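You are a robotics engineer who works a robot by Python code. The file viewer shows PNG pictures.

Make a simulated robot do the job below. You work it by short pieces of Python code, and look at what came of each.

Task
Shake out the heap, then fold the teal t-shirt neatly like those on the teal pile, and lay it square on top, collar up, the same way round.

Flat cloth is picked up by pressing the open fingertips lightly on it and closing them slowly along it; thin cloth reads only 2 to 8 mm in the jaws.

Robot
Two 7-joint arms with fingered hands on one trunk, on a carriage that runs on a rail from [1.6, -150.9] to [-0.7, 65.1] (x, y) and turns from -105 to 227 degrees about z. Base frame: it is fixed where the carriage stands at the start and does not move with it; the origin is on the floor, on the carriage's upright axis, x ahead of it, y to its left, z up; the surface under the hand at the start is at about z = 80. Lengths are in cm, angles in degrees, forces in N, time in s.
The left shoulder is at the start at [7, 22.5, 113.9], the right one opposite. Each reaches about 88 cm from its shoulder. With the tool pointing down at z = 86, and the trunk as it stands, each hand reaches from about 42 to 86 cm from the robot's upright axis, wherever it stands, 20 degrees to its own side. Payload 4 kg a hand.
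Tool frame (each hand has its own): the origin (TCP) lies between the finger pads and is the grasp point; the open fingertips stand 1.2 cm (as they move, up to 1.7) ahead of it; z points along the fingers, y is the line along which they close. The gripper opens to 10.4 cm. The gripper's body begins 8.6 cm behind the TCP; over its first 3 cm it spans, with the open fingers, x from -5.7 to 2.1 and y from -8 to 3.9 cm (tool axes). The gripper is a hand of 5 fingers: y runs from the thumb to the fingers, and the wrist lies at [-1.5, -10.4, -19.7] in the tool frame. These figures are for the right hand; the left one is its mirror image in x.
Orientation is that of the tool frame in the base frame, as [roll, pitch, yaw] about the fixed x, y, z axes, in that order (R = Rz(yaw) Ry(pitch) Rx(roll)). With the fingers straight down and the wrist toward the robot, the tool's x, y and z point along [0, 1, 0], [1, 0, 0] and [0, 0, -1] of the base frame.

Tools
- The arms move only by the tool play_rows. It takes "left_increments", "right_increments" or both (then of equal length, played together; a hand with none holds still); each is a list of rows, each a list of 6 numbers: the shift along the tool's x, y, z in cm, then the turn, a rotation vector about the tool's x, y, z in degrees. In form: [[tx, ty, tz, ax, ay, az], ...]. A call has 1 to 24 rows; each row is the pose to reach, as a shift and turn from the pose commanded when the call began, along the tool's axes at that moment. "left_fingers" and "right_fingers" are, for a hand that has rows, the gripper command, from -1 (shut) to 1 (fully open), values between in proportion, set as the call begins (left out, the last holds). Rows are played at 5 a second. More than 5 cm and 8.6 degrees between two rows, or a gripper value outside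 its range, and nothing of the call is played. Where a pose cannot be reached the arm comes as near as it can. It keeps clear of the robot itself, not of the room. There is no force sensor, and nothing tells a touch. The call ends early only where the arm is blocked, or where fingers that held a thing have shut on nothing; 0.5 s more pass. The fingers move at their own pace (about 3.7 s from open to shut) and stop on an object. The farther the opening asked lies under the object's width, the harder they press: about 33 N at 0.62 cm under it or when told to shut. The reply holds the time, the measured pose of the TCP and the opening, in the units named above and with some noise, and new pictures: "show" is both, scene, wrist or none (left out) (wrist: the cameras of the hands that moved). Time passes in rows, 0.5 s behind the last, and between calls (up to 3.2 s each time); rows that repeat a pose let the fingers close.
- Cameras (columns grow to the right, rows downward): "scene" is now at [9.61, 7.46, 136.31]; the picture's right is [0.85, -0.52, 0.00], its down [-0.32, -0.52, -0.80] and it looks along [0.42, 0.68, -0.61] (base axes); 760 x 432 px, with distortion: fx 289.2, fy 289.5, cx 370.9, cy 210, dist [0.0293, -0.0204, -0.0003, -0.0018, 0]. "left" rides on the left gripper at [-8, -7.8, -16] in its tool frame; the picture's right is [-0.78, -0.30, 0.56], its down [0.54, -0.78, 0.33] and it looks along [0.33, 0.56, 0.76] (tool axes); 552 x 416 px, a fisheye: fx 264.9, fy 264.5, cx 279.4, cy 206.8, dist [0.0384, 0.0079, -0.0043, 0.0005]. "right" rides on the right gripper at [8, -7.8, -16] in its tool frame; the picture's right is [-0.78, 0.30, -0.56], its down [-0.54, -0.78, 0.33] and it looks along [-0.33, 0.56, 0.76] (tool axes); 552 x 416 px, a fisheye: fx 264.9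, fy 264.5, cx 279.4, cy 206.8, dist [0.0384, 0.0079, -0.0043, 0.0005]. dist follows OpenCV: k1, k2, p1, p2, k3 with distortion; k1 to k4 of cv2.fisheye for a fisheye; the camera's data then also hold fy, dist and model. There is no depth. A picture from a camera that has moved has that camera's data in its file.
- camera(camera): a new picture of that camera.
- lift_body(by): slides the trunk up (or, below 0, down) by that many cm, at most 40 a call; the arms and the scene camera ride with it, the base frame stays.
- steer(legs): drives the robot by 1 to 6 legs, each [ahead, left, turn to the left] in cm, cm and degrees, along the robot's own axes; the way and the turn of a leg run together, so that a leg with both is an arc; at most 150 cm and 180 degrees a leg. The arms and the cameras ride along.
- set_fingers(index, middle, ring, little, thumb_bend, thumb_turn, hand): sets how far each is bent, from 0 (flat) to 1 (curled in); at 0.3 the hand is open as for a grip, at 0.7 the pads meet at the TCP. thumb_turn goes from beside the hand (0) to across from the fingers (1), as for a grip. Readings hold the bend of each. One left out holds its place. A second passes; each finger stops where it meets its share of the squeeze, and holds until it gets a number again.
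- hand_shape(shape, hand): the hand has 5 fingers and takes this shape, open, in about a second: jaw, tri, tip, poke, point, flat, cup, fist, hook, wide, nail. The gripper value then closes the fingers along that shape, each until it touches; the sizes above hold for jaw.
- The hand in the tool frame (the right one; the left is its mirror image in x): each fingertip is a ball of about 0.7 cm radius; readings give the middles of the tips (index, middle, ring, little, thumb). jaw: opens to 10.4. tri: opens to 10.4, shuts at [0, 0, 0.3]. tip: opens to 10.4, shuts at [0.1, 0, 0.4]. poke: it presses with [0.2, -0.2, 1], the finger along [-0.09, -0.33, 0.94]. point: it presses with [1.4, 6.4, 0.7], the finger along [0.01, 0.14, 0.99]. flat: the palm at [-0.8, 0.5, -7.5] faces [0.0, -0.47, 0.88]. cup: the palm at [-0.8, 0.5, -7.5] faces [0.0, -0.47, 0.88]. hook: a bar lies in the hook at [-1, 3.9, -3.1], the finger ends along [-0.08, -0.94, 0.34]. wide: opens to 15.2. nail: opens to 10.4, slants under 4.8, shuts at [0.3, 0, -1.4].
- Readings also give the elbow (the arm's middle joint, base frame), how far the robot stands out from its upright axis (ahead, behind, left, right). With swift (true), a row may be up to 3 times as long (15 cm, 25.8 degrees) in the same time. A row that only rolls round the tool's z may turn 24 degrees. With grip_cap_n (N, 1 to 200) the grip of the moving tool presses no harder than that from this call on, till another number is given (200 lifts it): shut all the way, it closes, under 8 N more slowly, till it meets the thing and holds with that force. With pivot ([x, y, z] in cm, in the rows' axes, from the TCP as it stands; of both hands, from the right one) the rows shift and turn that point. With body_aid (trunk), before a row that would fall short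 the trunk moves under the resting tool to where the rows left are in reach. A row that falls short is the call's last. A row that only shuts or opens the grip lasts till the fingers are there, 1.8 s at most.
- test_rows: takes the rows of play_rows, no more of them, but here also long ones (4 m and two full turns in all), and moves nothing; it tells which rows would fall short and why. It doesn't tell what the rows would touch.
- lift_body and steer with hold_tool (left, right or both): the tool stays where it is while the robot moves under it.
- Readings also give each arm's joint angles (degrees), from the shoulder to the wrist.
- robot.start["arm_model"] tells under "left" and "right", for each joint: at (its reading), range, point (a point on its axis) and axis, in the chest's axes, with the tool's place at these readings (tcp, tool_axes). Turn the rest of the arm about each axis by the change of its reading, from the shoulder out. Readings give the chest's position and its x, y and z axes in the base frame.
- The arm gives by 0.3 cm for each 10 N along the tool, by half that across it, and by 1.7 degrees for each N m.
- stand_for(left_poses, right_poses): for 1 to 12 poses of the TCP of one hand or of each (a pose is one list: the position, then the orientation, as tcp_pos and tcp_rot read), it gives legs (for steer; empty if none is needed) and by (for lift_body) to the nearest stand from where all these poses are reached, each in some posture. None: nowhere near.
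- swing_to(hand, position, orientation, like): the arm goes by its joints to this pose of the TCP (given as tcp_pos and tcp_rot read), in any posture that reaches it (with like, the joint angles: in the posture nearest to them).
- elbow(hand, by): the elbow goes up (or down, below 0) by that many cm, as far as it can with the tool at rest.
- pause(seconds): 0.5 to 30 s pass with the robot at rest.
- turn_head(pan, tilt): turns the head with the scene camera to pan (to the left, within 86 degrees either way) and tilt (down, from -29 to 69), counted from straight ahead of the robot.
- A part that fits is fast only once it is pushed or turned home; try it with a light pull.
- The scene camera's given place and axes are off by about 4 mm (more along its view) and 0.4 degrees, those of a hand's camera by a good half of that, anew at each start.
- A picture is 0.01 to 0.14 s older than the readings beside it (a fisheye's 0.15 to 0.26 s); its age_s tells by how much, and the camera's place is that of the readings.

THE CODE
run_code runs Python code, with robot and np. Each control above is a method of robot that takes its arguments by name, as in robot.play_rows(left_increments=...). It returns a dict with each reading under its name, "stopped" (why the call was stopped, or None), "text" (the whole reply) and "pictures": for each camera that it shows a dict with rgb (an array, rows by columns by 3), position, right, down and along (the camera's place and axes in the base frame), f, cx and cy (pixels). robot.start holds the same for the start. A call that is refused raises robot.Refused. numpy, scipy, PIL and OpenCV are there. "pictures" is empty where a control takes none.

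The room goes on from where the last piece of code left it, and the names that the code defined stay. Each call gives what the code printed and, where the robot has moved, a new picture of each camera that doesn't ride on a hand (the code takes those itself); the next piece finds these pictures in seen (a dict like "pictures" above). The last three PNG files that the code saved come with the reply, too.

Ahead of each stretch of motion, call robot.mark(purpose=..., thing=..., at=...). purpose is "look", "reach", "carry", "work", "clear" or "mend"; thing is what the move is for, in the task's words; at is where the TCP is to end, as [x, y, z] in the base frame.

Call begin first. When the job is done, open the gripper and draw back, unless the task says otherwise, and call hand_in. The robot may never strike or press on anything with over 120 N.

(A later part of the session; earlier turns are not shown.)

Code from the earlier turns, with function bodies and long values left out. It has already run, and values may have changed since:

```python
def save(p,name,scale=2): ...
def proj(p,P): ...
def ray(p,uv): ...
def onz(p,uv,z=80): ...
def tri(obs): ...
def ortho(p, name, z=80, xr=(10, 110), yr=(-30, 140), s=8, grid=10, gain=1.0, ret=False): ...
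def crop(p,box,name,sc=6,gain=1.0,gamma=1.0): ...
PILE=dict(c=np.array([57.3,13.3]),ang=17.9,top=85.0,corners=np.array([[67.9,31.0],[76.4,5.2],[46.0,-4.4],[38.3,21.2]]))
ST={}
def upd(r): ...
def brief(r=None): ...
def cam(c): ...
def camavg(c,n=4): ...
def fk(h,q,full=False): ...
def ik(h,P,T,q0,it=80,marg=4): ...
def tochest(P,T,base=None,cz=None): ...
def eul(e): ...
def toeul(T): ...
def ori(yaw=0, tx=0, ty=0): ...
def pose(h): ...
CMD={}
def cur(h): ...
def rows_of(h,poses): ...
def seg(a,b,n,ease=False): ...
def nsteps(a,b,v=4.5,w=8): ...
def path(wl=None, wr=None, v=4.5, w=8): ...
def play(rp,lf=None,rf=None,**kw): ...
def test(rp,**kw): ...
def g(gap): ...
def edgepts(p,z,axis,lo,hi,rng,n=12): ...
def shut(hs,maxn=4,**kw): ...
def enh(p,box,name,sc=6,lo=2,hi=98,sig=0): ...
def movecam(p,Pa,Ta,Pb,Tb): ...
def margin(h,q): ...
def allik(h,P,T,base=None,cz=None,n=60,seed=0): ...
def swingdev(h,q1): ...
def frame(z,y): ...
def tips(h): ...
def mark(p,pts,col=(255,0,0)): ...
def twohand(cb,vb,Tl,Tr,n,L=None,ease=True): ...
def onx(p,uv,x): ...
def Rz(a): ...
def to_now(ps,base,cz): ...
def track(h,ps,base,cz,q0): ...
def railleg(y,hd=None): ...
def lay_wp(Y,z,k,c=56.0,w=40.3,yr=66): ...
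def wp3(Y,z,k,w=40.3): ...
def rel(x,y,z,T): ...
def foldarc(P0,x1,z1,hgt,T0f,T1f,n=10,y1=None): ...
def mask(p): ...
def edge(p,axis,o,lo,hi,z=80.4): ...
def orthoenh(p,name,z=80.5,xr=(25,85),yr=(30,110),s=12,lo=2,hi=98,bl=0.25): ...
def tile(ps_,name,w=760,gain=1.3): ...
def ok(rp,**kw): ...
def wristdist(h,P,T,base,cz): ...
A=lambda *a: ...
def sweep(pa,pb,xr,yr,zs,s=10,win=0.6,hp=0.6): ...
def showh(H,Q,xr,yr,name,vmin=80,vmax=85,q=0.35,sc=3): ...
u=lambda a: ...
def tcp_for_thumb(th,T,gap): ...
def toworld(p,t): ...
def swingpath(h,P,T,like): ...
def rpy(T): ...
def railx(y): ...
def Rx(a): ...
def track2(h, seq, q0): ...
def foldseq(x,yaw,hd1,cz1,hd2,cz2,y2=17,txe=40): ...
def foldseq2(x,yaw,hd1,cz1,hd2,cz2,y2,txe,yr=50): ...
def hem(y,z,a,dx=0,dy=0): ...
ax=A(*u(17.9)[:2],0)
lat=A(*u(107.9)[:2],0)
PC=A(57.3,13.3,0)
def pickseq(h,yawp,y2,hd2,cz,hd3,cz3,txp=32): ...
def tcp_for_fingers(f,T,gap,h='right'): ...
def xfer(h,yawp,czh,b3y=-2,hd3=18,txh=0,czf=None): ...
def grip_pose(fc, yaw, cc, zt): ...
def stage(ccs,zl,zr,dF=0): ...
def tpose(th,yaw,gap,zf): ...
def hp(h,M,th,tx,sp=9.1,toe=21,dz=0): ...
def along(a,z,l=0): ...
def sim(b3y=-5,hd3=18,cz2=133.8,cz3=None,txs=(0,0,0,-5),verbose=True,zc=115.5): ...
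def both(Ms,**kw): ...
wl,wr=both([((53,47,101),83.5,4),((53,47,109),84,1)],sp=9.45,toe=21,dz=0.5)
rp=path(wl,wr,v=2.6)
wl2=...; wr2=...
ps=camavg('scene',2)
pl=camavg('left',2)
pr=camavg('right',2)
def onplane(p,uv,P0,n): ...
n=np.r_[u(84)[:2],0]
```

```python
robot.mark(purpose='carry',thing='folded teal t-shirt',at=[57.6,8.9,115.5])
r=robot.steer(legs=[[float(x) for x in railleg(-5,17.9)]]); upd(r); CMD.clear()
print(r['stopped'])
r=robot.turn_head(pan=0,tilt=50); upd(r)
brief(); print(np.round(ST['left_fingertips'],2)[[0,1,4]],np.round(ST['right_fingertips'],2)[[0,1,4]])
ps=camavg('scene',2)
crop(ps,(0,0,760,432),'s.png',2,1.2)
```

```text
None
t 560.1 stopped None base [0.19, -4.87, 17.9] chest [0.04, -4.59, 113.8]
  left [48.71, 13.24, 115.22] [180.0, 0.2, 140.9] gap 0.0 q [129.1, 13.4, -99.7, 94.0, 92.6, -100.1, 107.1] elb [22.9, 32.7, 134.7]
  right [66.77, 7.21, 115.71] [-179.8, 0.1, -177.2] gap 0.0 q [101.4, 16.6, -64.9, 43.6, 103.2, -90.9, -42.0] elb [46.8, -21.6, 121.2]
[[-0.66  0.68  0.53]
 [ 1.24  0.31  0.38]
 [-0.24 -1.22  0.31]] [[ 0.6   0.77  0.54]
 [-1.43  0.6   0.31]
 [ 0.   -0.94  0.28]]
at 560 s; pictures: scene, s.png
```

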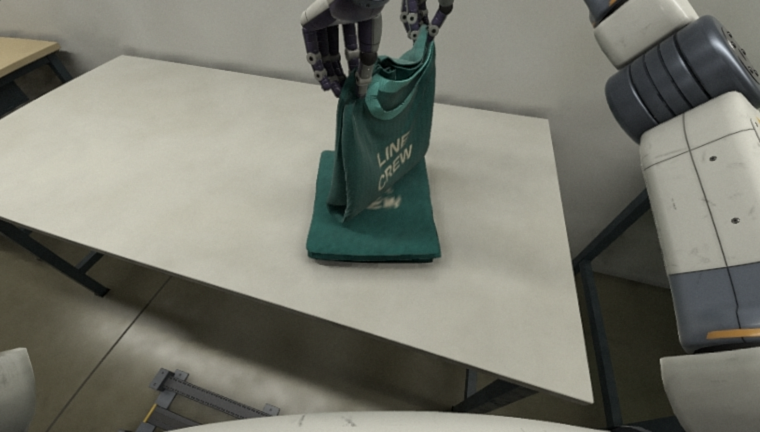

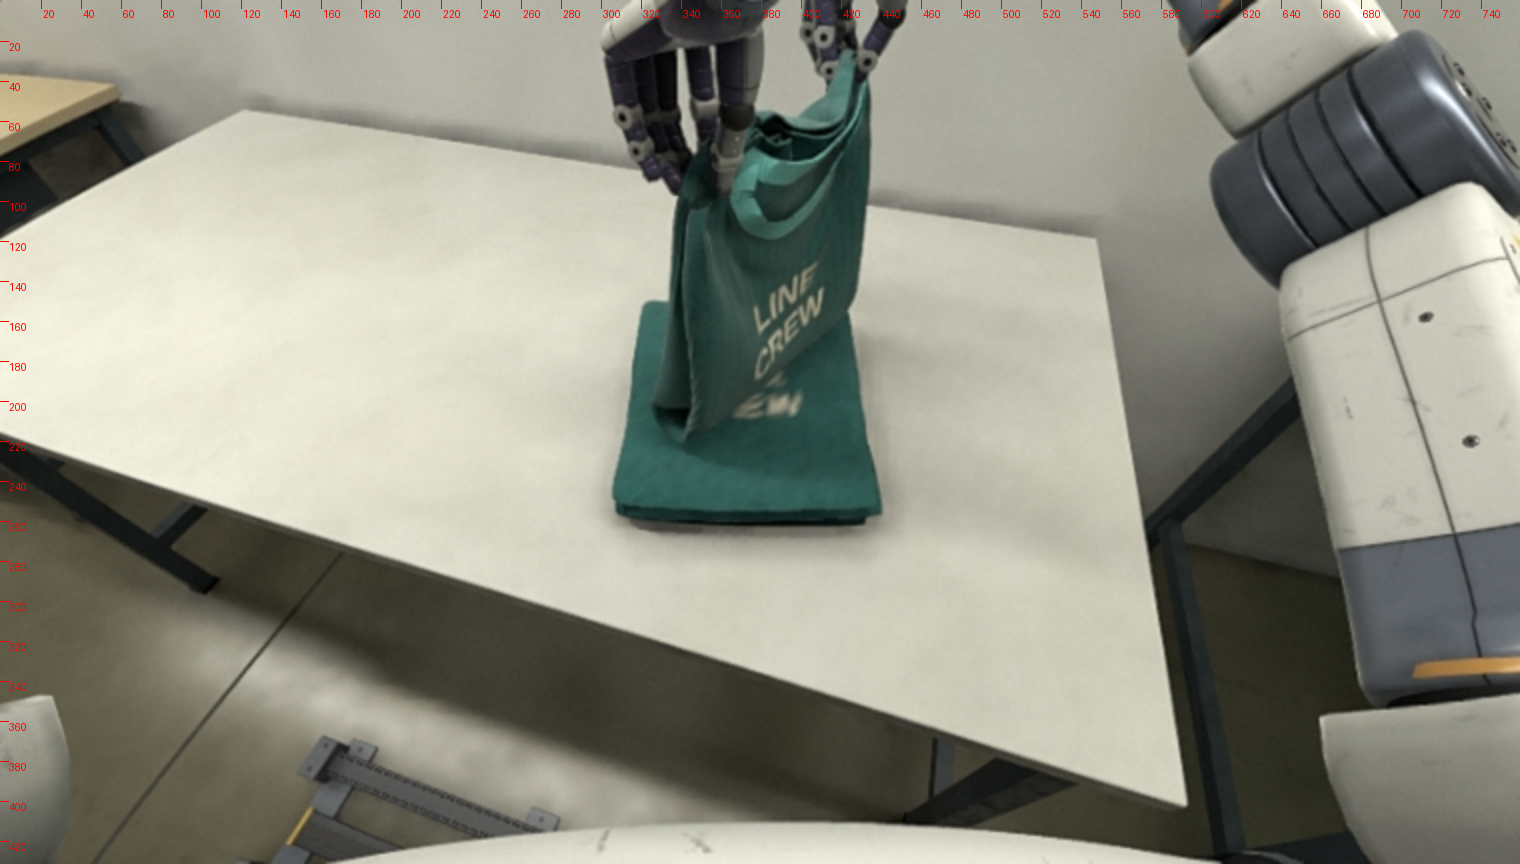

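```python
pl=camavg('left',2); pr=camavg('right',2); ps=camavg('scene',3)
crop(pl,(240,0,552,340),'l.png',3,1.3)
crop(pr,(40,20,360,360),'r.png',3,1.3)
crop(ps,(290,130,460,280),'s.png',7,1.4)
def al(P): 
    d=np.array(P)-PC; return np.round([d@ax,d@lat,P[2]],2)
for uv in [(307,248),(440,252),(322,151)]:
    print(uv,al(onz(ps,uv,85)),al(onz(ps,uv,84)))
print(PILE)
```

```text
(307, 248) [-15.75  13.26  85.  ] [-15.12  13.52  84.  ]
(440, 252) [-16.76 -13.23  85.  ] [-16.14 -13.51  84.  ]
(322, 151) [14.72 13.48 85.  ] [15.97 13.74 84.  ]
{'c': array([57.3, 13.3]), 'ang': 17.9, 'top': 85.0, 'corners': array([[67.9, 31. ],
       [76.4,  5.2],
       [46. , -4.4],
       [38.3, 21.2]])}
at 561 s; pictures: l.png, r.png, s.png
```

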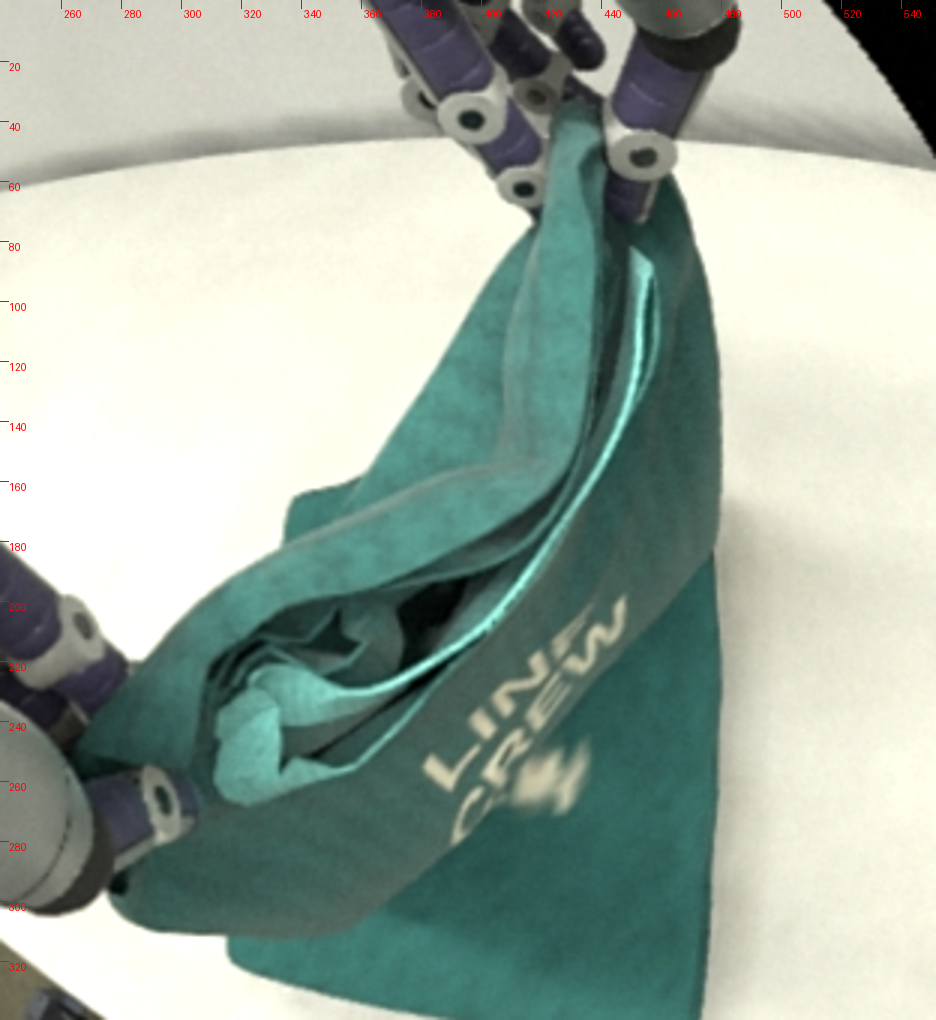

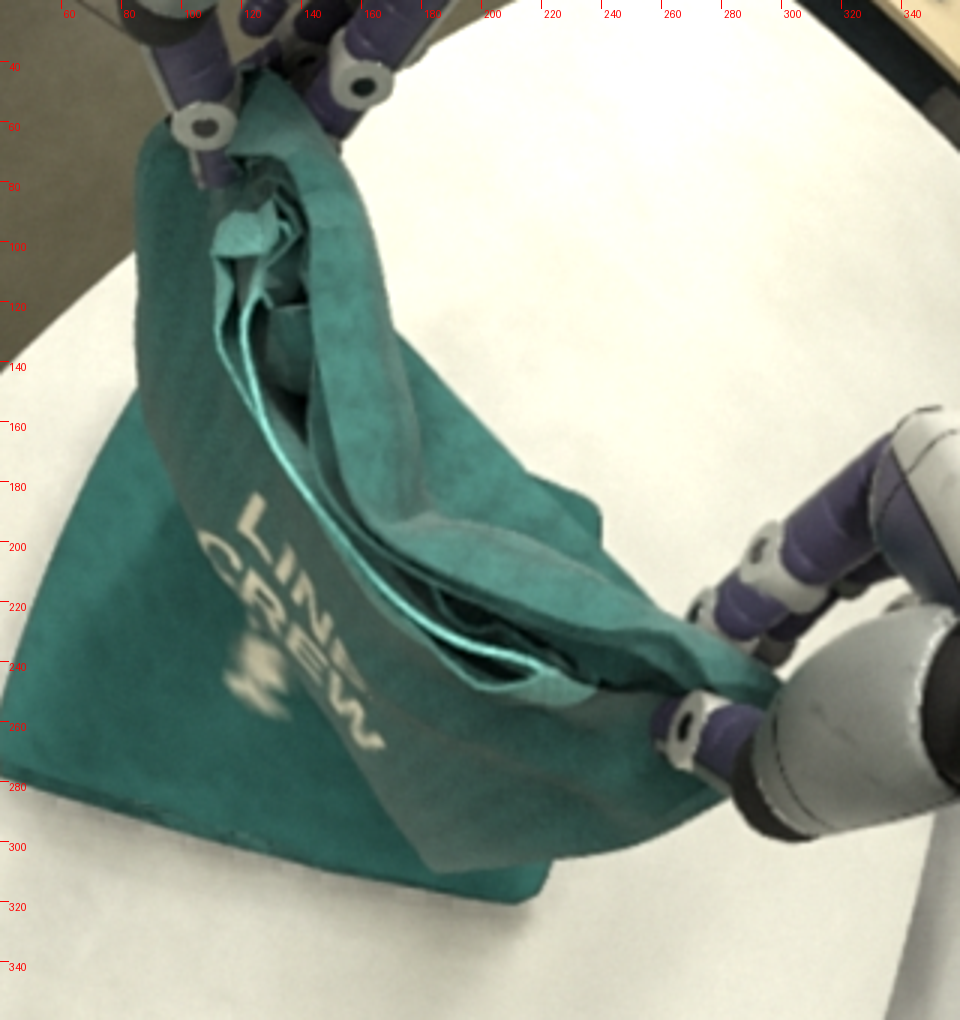

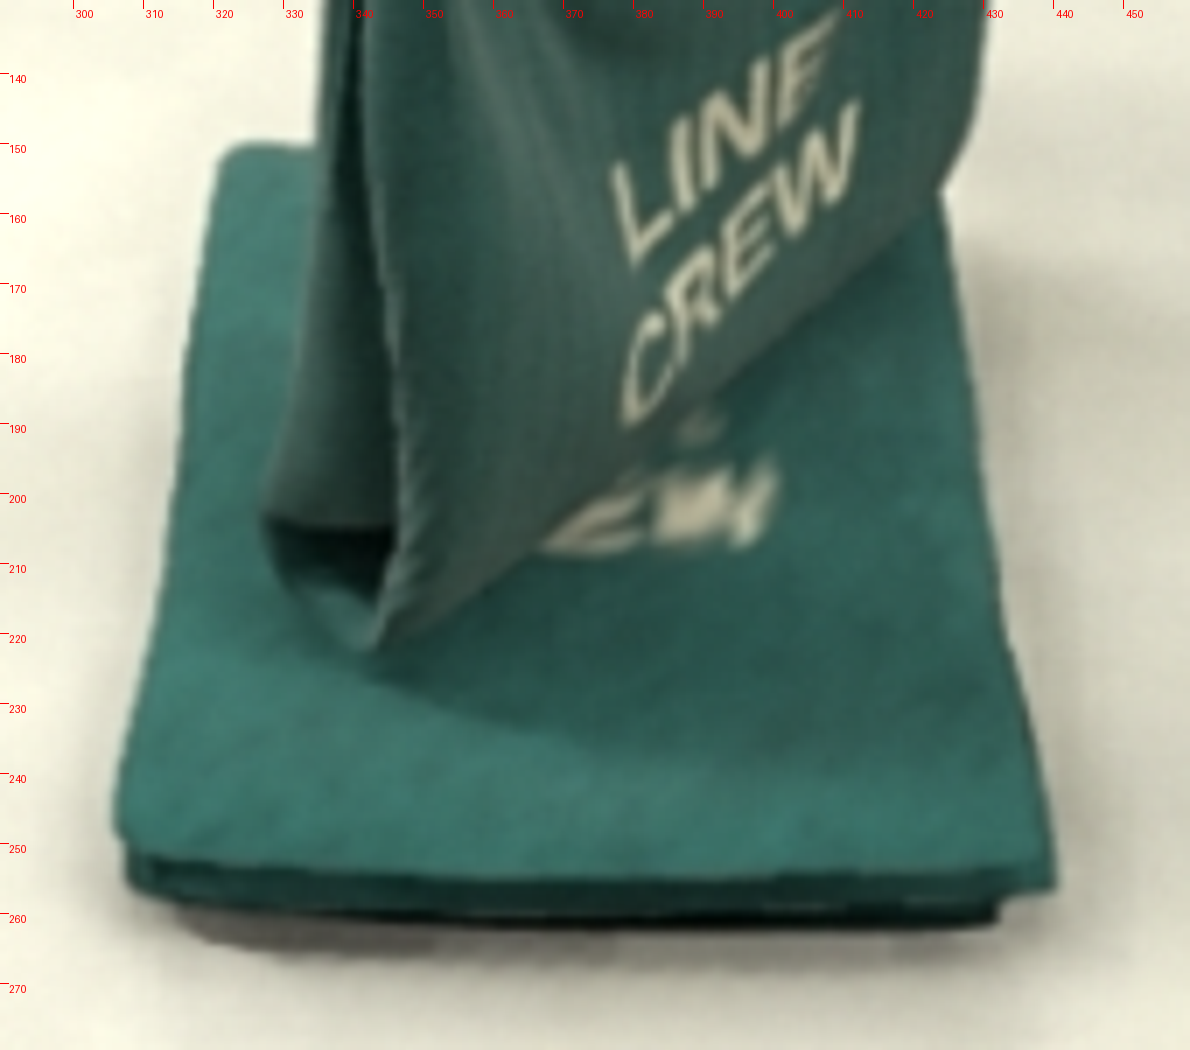

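```python
PL,TL=pose('left'); PR,TR=pose('right')
M0=(PL+PR)/2; d=PL-PR; th0=np.degrees(np.arctan2(d[1],d[0]))-90; print(M0,th0,np.linalg.norm(d[:2])/2)
Mt=along(-15.5,114.5)
robot.mark(purpose='carry',thing='folded teal t-shirt',at=[round(float(x),1) for x in Mt])
n=12; Ms=[]
for i in range(1,n+1):
    f=i/n; f=0.5-0.5*np.cos(np.pi*f)
    Ms.append((M0+(Mt-M0)*f,th0+(17.9-th0)*f,0))
wl,wr=both(Ms,sp=9.5,toe=21,dz=0.5)
rp={'left':wl,'right':wr}
print(ok(rp))
play(rp)
brief(); print(np.round(ST['left_fingertips'],2)[[0,1,4]],np.round(ST['right_fingertips'],2)[[0,1,4]])
ps=camavg('scene',2); pl=camavg('left',2); pr=camavg('right',2)
crop(pl,(180,0,552,416),'l.png',2.6,1.3)
crop(pr,(0,0,400,416),'r.png',2.6,1.3)
crop(ps,(240,40,520,300),'s.png',4,1.4)
```

```text
[ 57.74   10.225 115.465] 71.53650320758538 9.52003807765494
(True, 'every row is in reach')
t 564.1 stopped None base [0.19, -4.87, 17.9] chest [0.03, -4.58, 113.8]
  left [39.59, 17.6, 114.23] [-180.0, -0.1, 86.7] gap 0.0 q [124.3, 44.4, -88.6, 121.7, 92.7, -78.9, 59.8] elb [13.1, 46.8, 128.3]
  right [45.46, -0.48, 114.76] [-179.9, -0.2, 129.1] gap 0.0 q [108.2, 43.9, -69.2, 121.4, 87.6, -91.6, 57.9] elb [43.5, -37.6, 122.5]
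[[-0.66  0.68  0.53]
 [ 1.15  0.19  0.42]
 [-0.5  -1.13  0.22]] [[ 0.53  0.72  0.5 ]
 [-0.66  0.72  0.53]
 [ 0.   -0.94  0.28]]
at 565 s; pictures: scene, l.png, r.png, s.png
```

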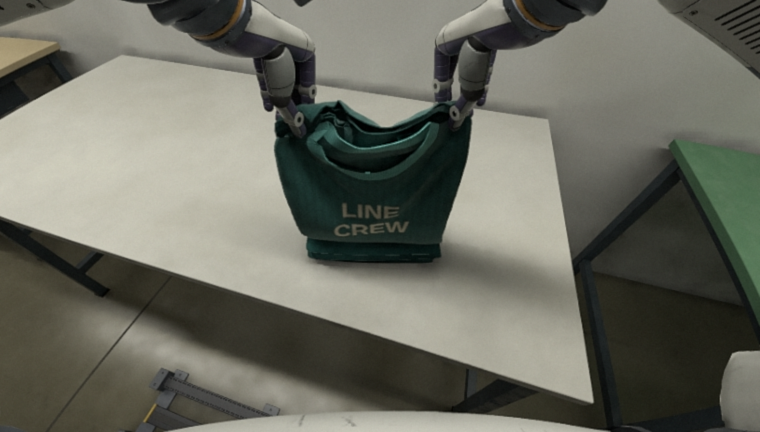

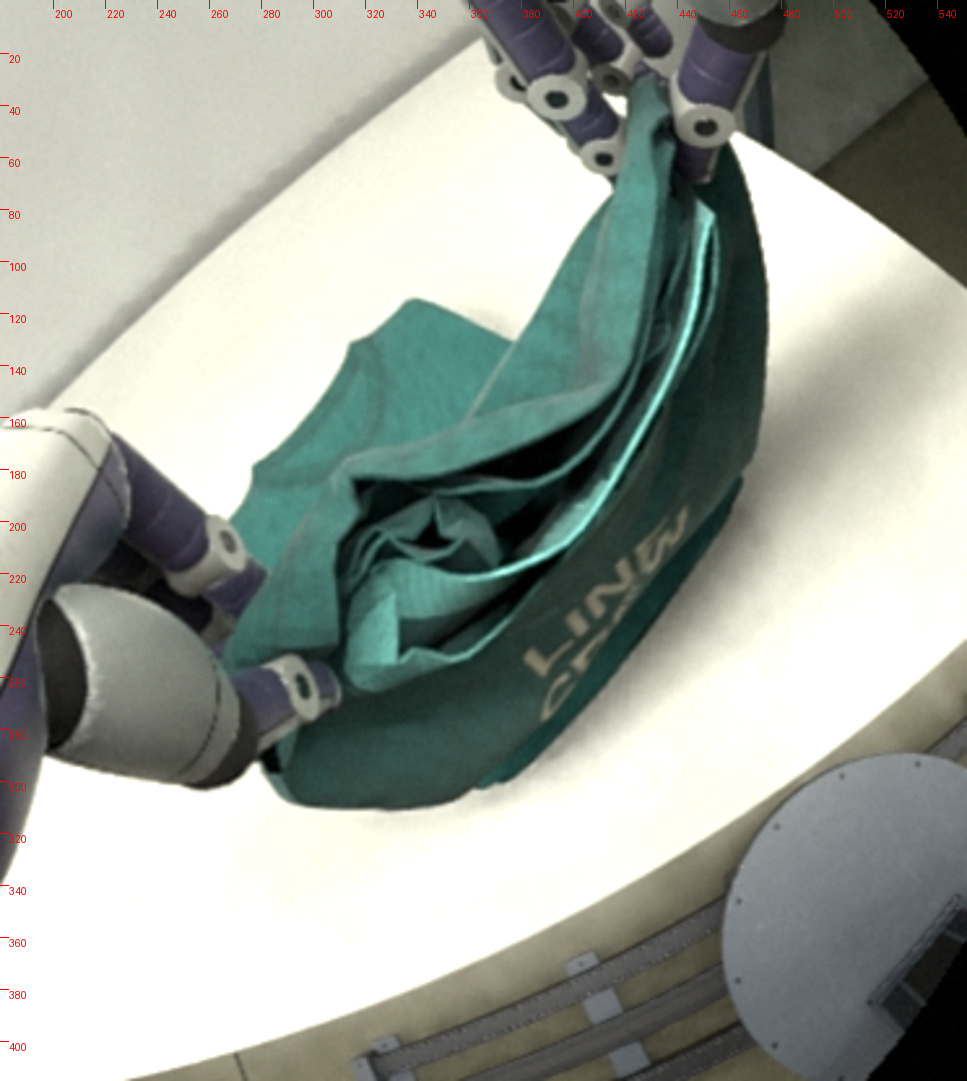

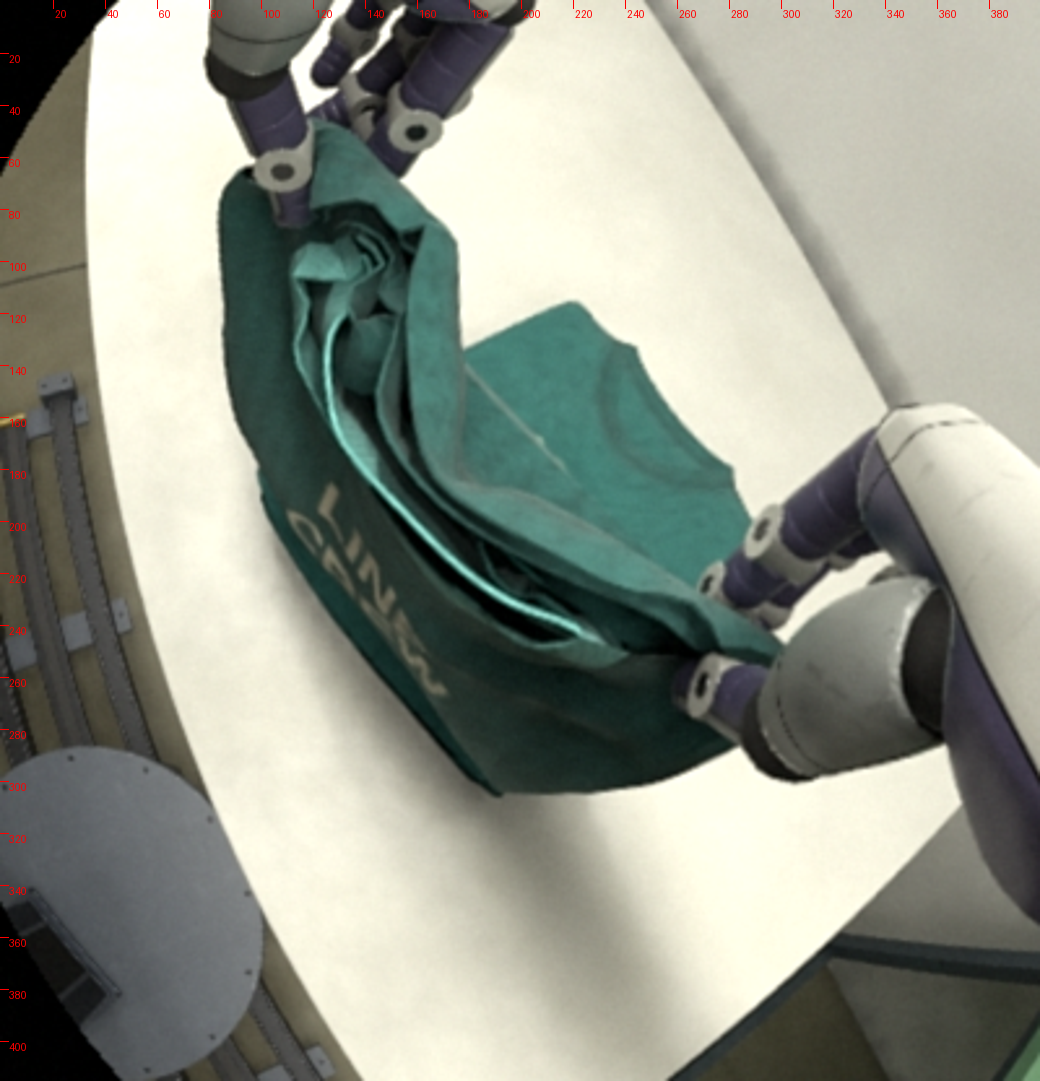

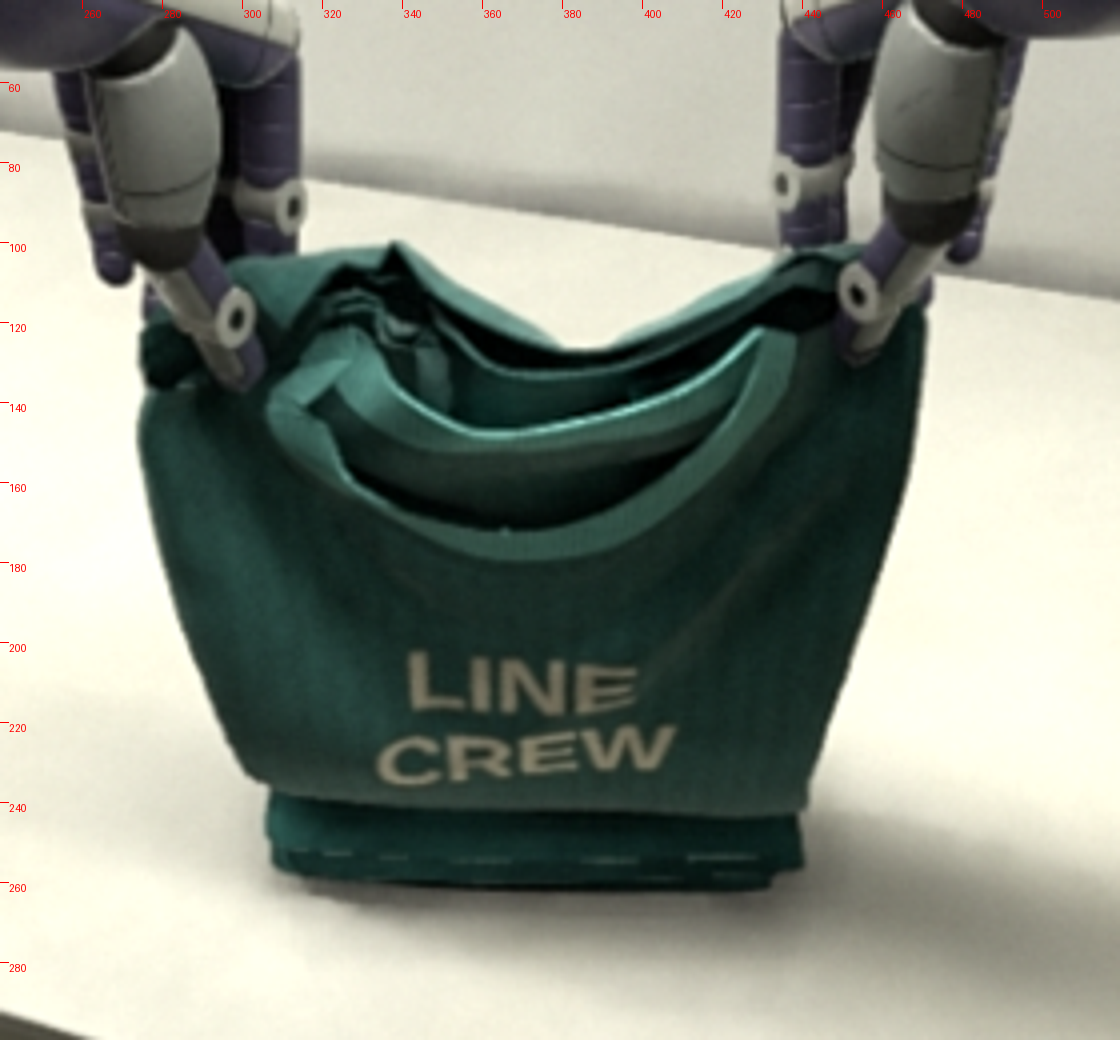

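```python
for a in [-17,-15.5,-14]:
    print(a,[al(onplane(ps,uv,along(a,0),ax)) for uv in [(302,234),(370,241.5),(441,242)]])
print('R corner',al(tri([(pl,(466,181)),(ps,(441,242))])[0]), tri([(pl,(466,181)),(ps,(441,242))])[1])
print('L corner',al(tri([(pr,(99,178)),(ps,(302,234))])[0]), tri([(pr,(99,178)),(ps,(302,234))])[1])
crop(pl,(340,150,490,320),'l.png',6,1.8)
crop(pr,(70,140,230,320),'r.png',6,1.8)
crop(ps,(280,200,460,275),'s.png',7,1.8)
```

```text
-17 [array([-17.  ,  12.87,  91.62]), array([-17.  ,   0.65,  89.14]), array([-17.  , -12.67,  88.93])]
-15.5 [array([-15.5 ,  13.48,  89.49]), array([-15.5 ,   0.65,  86.89]), array([-15.5 , -13.32,  86.67])]
-14 [array([-14.  ,  14.1 ,  87.37]), array([-14.  ,   0.66,  84.64]), array([-14.  , -13.98,  84.41])]
R corner [-17.55 -12.21  89.54] [0.28 0.28]
L corner [-16.37  12.61  90.24] [0.66 0.66]
at 565 s; pictures: l.png, r.png, s.png
```

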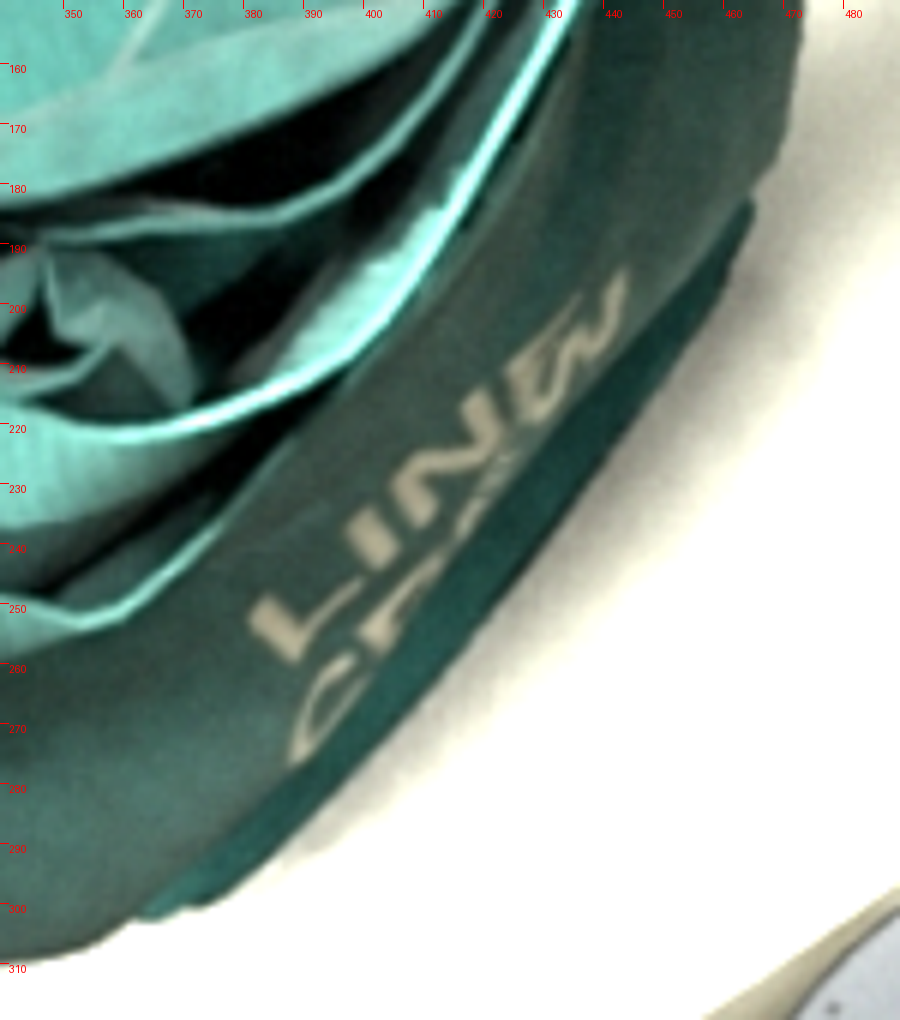

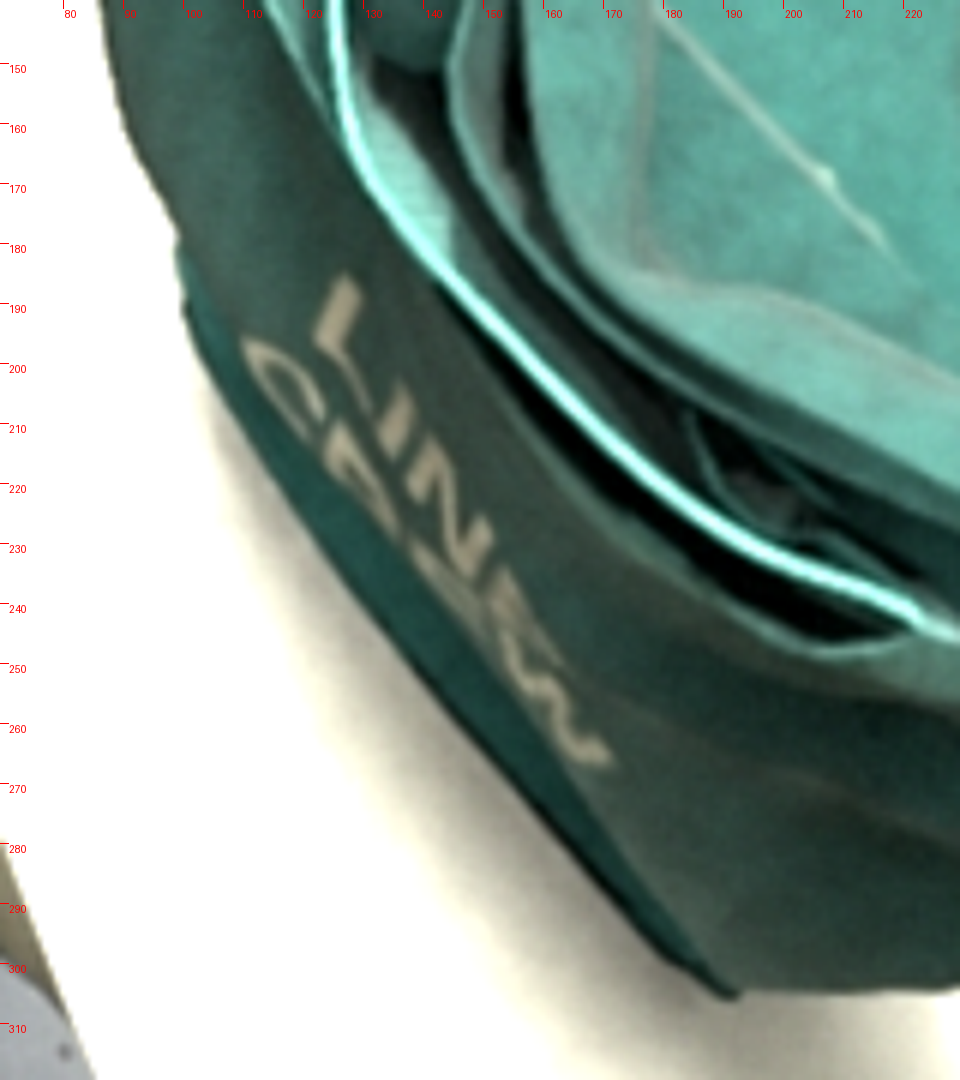

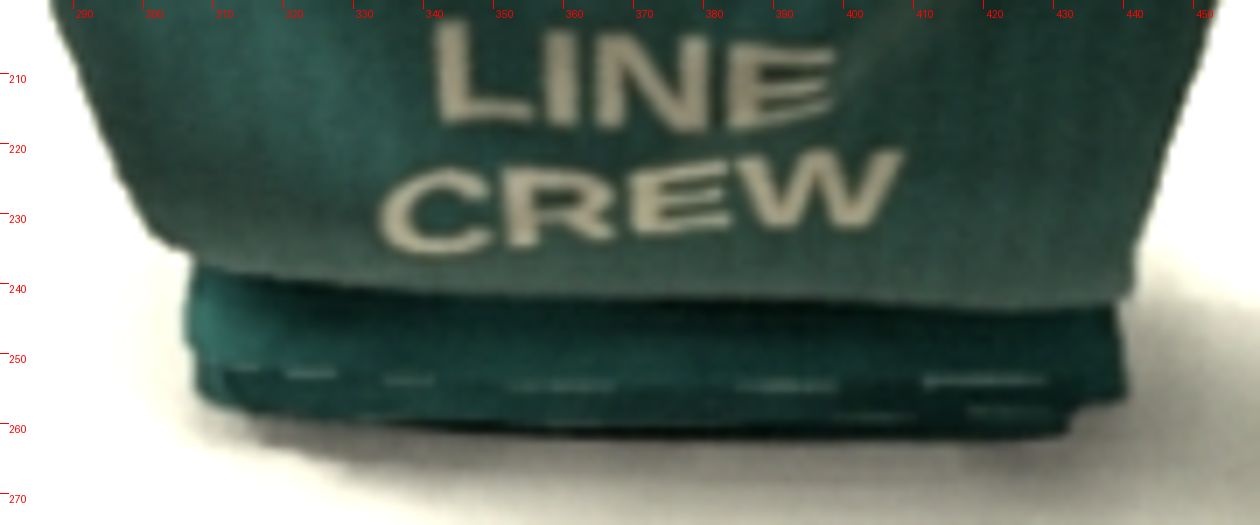

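```python
robot.mark(purpose='carry',thing='folded teal t-shirt',at=[round(float(x),1) for x in along(-6.5,105.3)])
pts=[(-16.0,114.1,0),(-16.7,113.4,0),(-17.0,112.6,0),(-16.8,112.0,0),(-15.8,111.6,0),(-14.3,111.2,-0.5),(-12.6,110.3,-1),(-10.8,109.1,-2),(-9.2,107.8,-3),(-7.8,106.6,-4),(-6.9,105.7,-4.5),(-6.5,105.3,-5)]
wl=[];wr=[]
for i,(a,z,tx) in enumerate(pts):
    dz=0.5+0.6*min(1,(i+1)/3)
    wl.append(hp('left',along(a,z),17.9,tx,sp=9.5,toe=21,dz=dz)); wr.append(hp('right',along(a,z),17.9,tx,sp=9.5,toe=21,dz=dz))
rp={'left':wl,'right':wr}
print(ok(rp))
play(rp)
brief(); print(np.round(ST['left_fingertips'],2)[[0,1,4]],np.round(ST['right_fingertips'],2)[[0,1,4]])
ps=camavg('scene',2); pl=camavg('left',2); pr=camavg('right',2)
crop(pl,(180,0,552,416),'l.png',2.6,1.3)
crop(pr,(0,0,400,416),'r.png',2.6,1.3)
crop(ps,(260,60,500,290),'s.png',4.6,1.5)
```

```text
(True, 'every row is in reach')
t 567.6 stopped None base [0.19, -4.87, 17.9] chest [0.03, -4.59, 113.81]
  left [48.23, 20.33, 104.73] [-174.9, 0.2, 86.7] gap 0.0 q [112.3, 39.5, -97.3, 108.9, 84.1, -70.0, 51.6] elb [17.9, 45.9, 124.0]
  right [54.02, 2.26, 105.81] [-175.2, -0.1, 129.1] gap 0.0 q [97.8, 40.6, -77.4, 109.1, 77.6, -82.9, 47.9] elb [45.39, -35.3, 117.9]
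[[-0.66  0.68  0.53]
 [ 1.15  0.19  0.42]
 [-0.5  -1.13  0.22]] [[ 0.53  0.72  0.5 ]
 [-0.66  0.72  0.53]
 [ 0.   -0.94  0.28]]
at 568 s; pictures: scene, l.png, r.png, s.png
```

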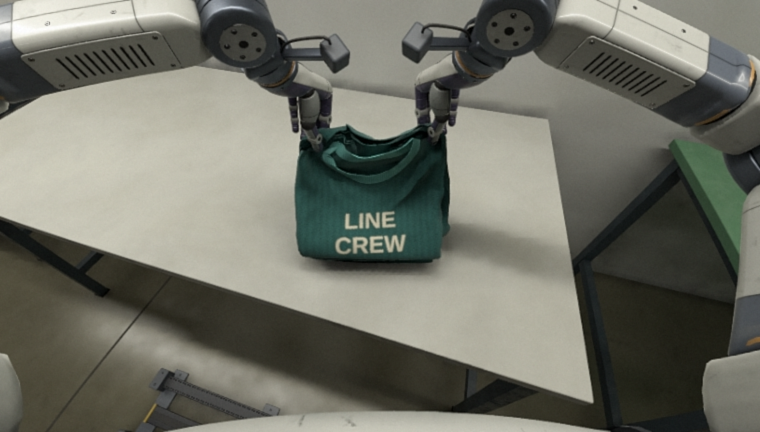

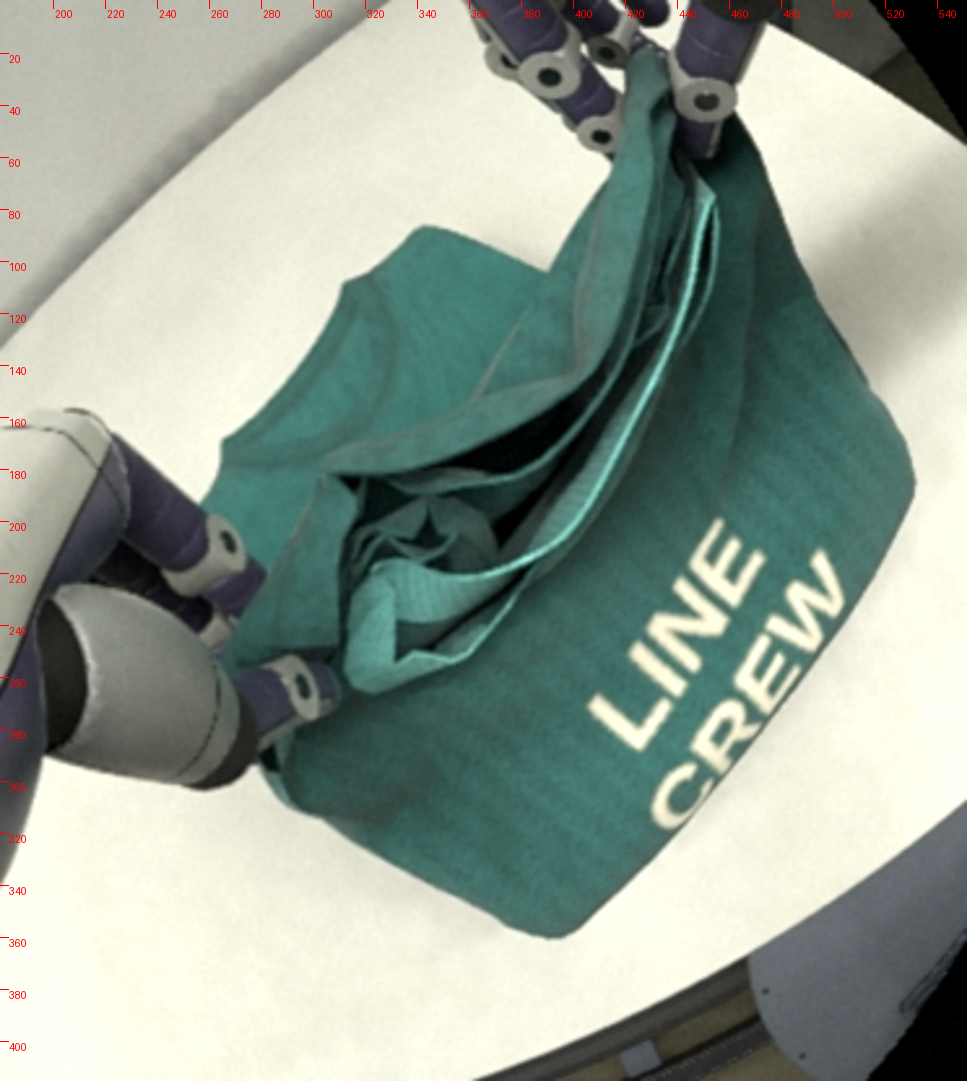

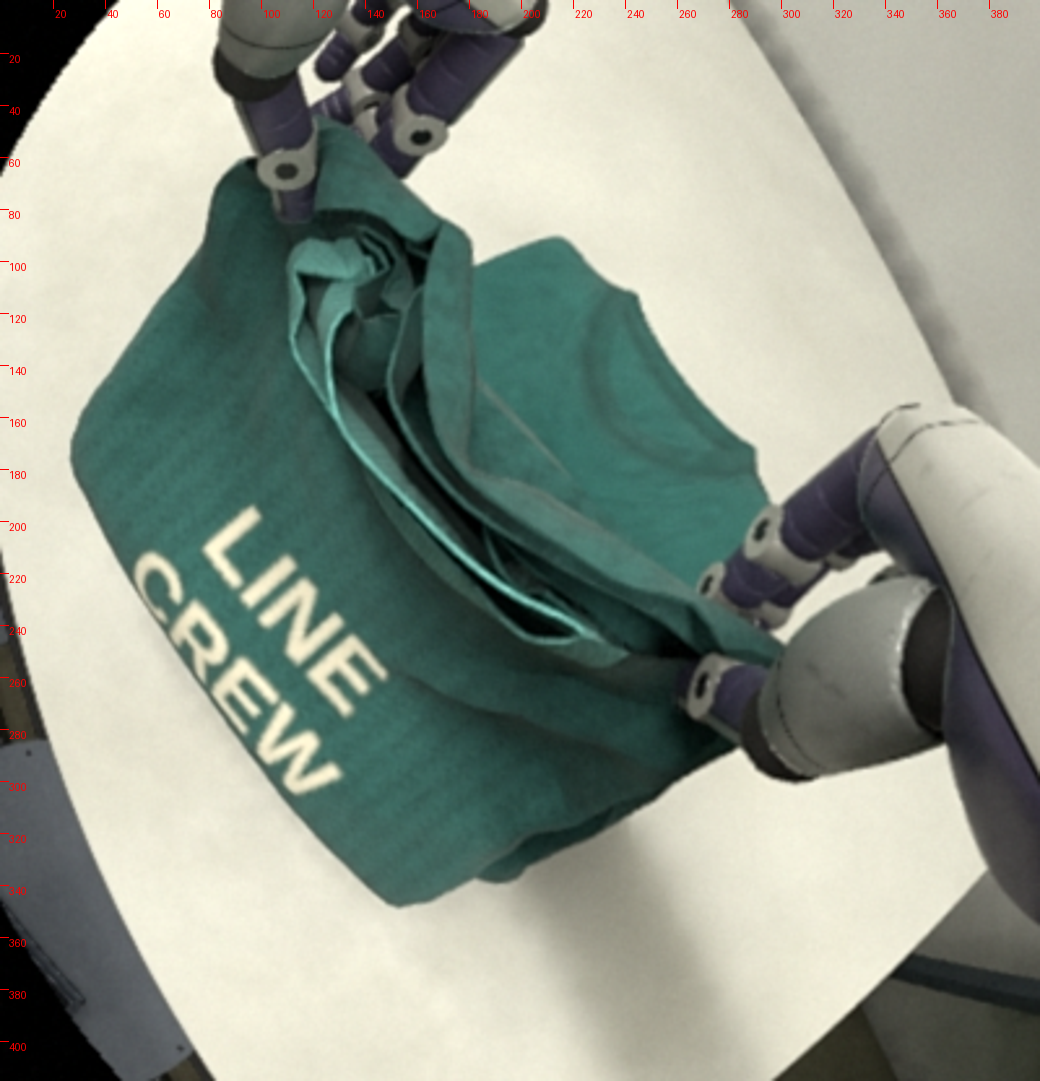

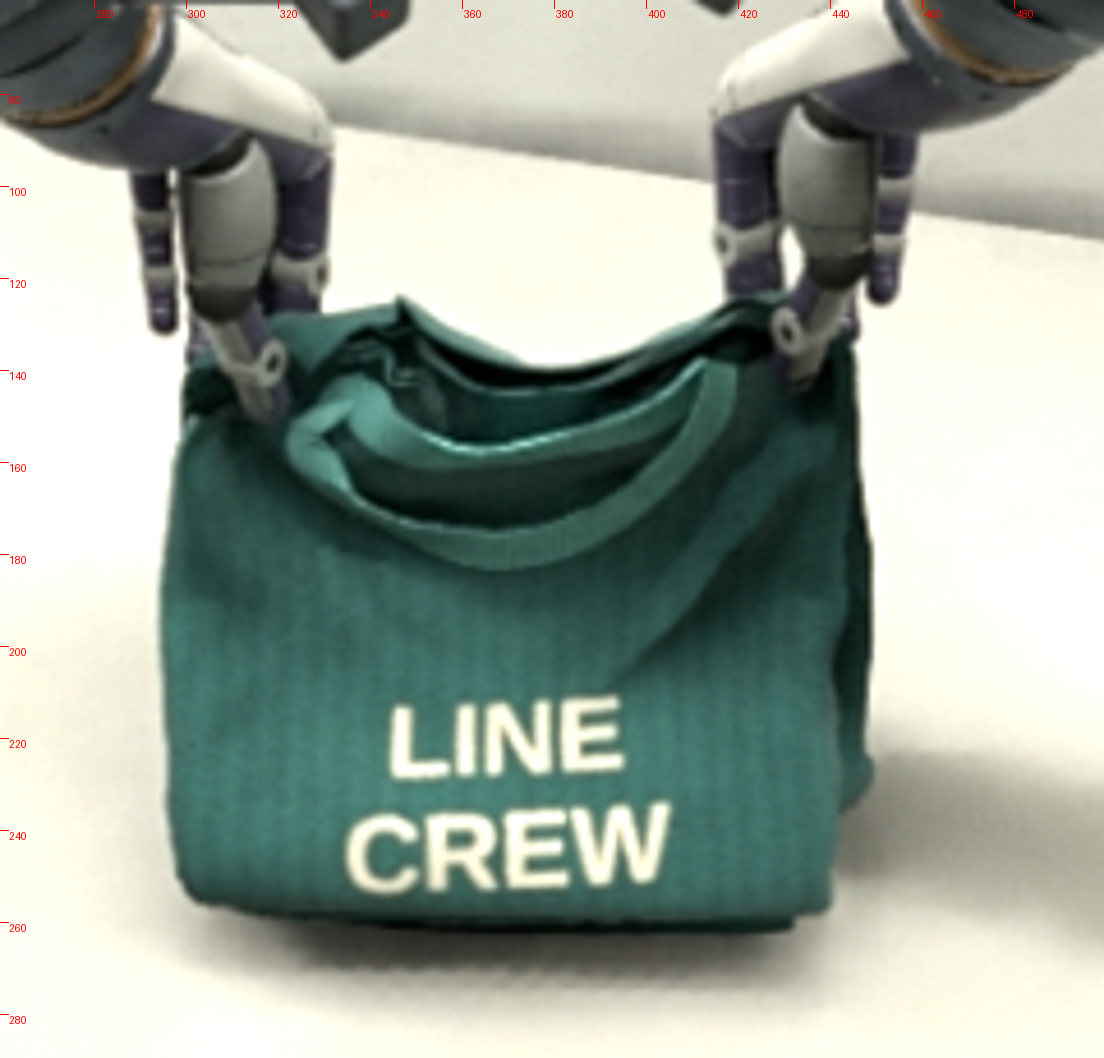

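```python
print([al(onz(ps,uv,87)) for uv in [(299,252),(370,259),(440,256),(449,226)]])
robot.mark(purpose='carry',thing='folded teal t-shirt',at=[round(float(x),1) for x in along(8.5,91.2)])
pts=[(-5.8,104.9,-5),(-4.4,104.0,-6),(-2.6,102.6,-7),(-0.6,100.8,-8),(1.4,98.8,-9),(3.3,96.8,-10),(5.1,94.9,-11),(6.7,93.2,-12),(7.9,91.9,-12),(8.5,91.2,-12)]
wl=[];wr=[]
for i,(a,z,tx) in enumerate(pts):
    f=(i+1)/len(pts)
    dz=1.1*(1-f)+0.1*f
    th=17.9+2.0*f
    wl.append(hp('left',along(a,z),th,tx,sp=9.5,toe=21,dz=dz)); wr.append(hp('right',along(a,z),th,tx,sp=9.5,toe=21,dz=dz))
rp={'left':wl,'right':wr}
print(ok(rp))
play(rp)
brief(); print(np.round(ST['left_fingertips'],2)[[0,1,4]],np.round(ST['right_fingertips'],2)[[0,1,4]])
ps=camavg('scene',3); pl=camavg('left',2); pr=camavg('right',2)
crop(pl,(130,0,552,416),'l.png',2.6,1.3)
crop(pr,(0,0,420,416),'r.png',2.6,1.3)
crop(ps,(280,100,480,280),'s.png',5.6,1.5)
```

```text
[array([-17.91,  14.14,  87.  ]), array([-19.49,   0.65,  87.  ]), array([-18.87, -12.54,  87.  ]), array([-11.84, -15.48,  87.  ])]
(True, 'every row is in reach')
t 570.4 stopped None base [0.19, -4.87, 17.9] chest [-0.0, -4.59, 113.78]
  left [62.14, 24.82, 91.13] [-168.2, -0.1, 88.7] gap 0.0 q [94.7, 22.5, -100.8, 68.9, 84.7, -61.0, 30.3] elb [26.9, 39.4, 116.1]
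  right [68.58, 6.99, 91.27] [-168.2, 0.1, 130.8] gap 0.0 q [85.4, 23.3, -83.5, 66.6, 75.2, -69.0, 21.4] elb [47.5, -25.1, 111.4]
[[-0.66  0.68  0.53]
 [ 1.15  0.19  0.42]
 [-0.5  -1.13  0.22]] [[ 0.53  0.72  0.5 ]
 [-0.66  0.72  0.53]
 [ 0.02 -1.04  0.3 ]]
at 571 s; pictures: scene, l.png, r.png, s.png
```

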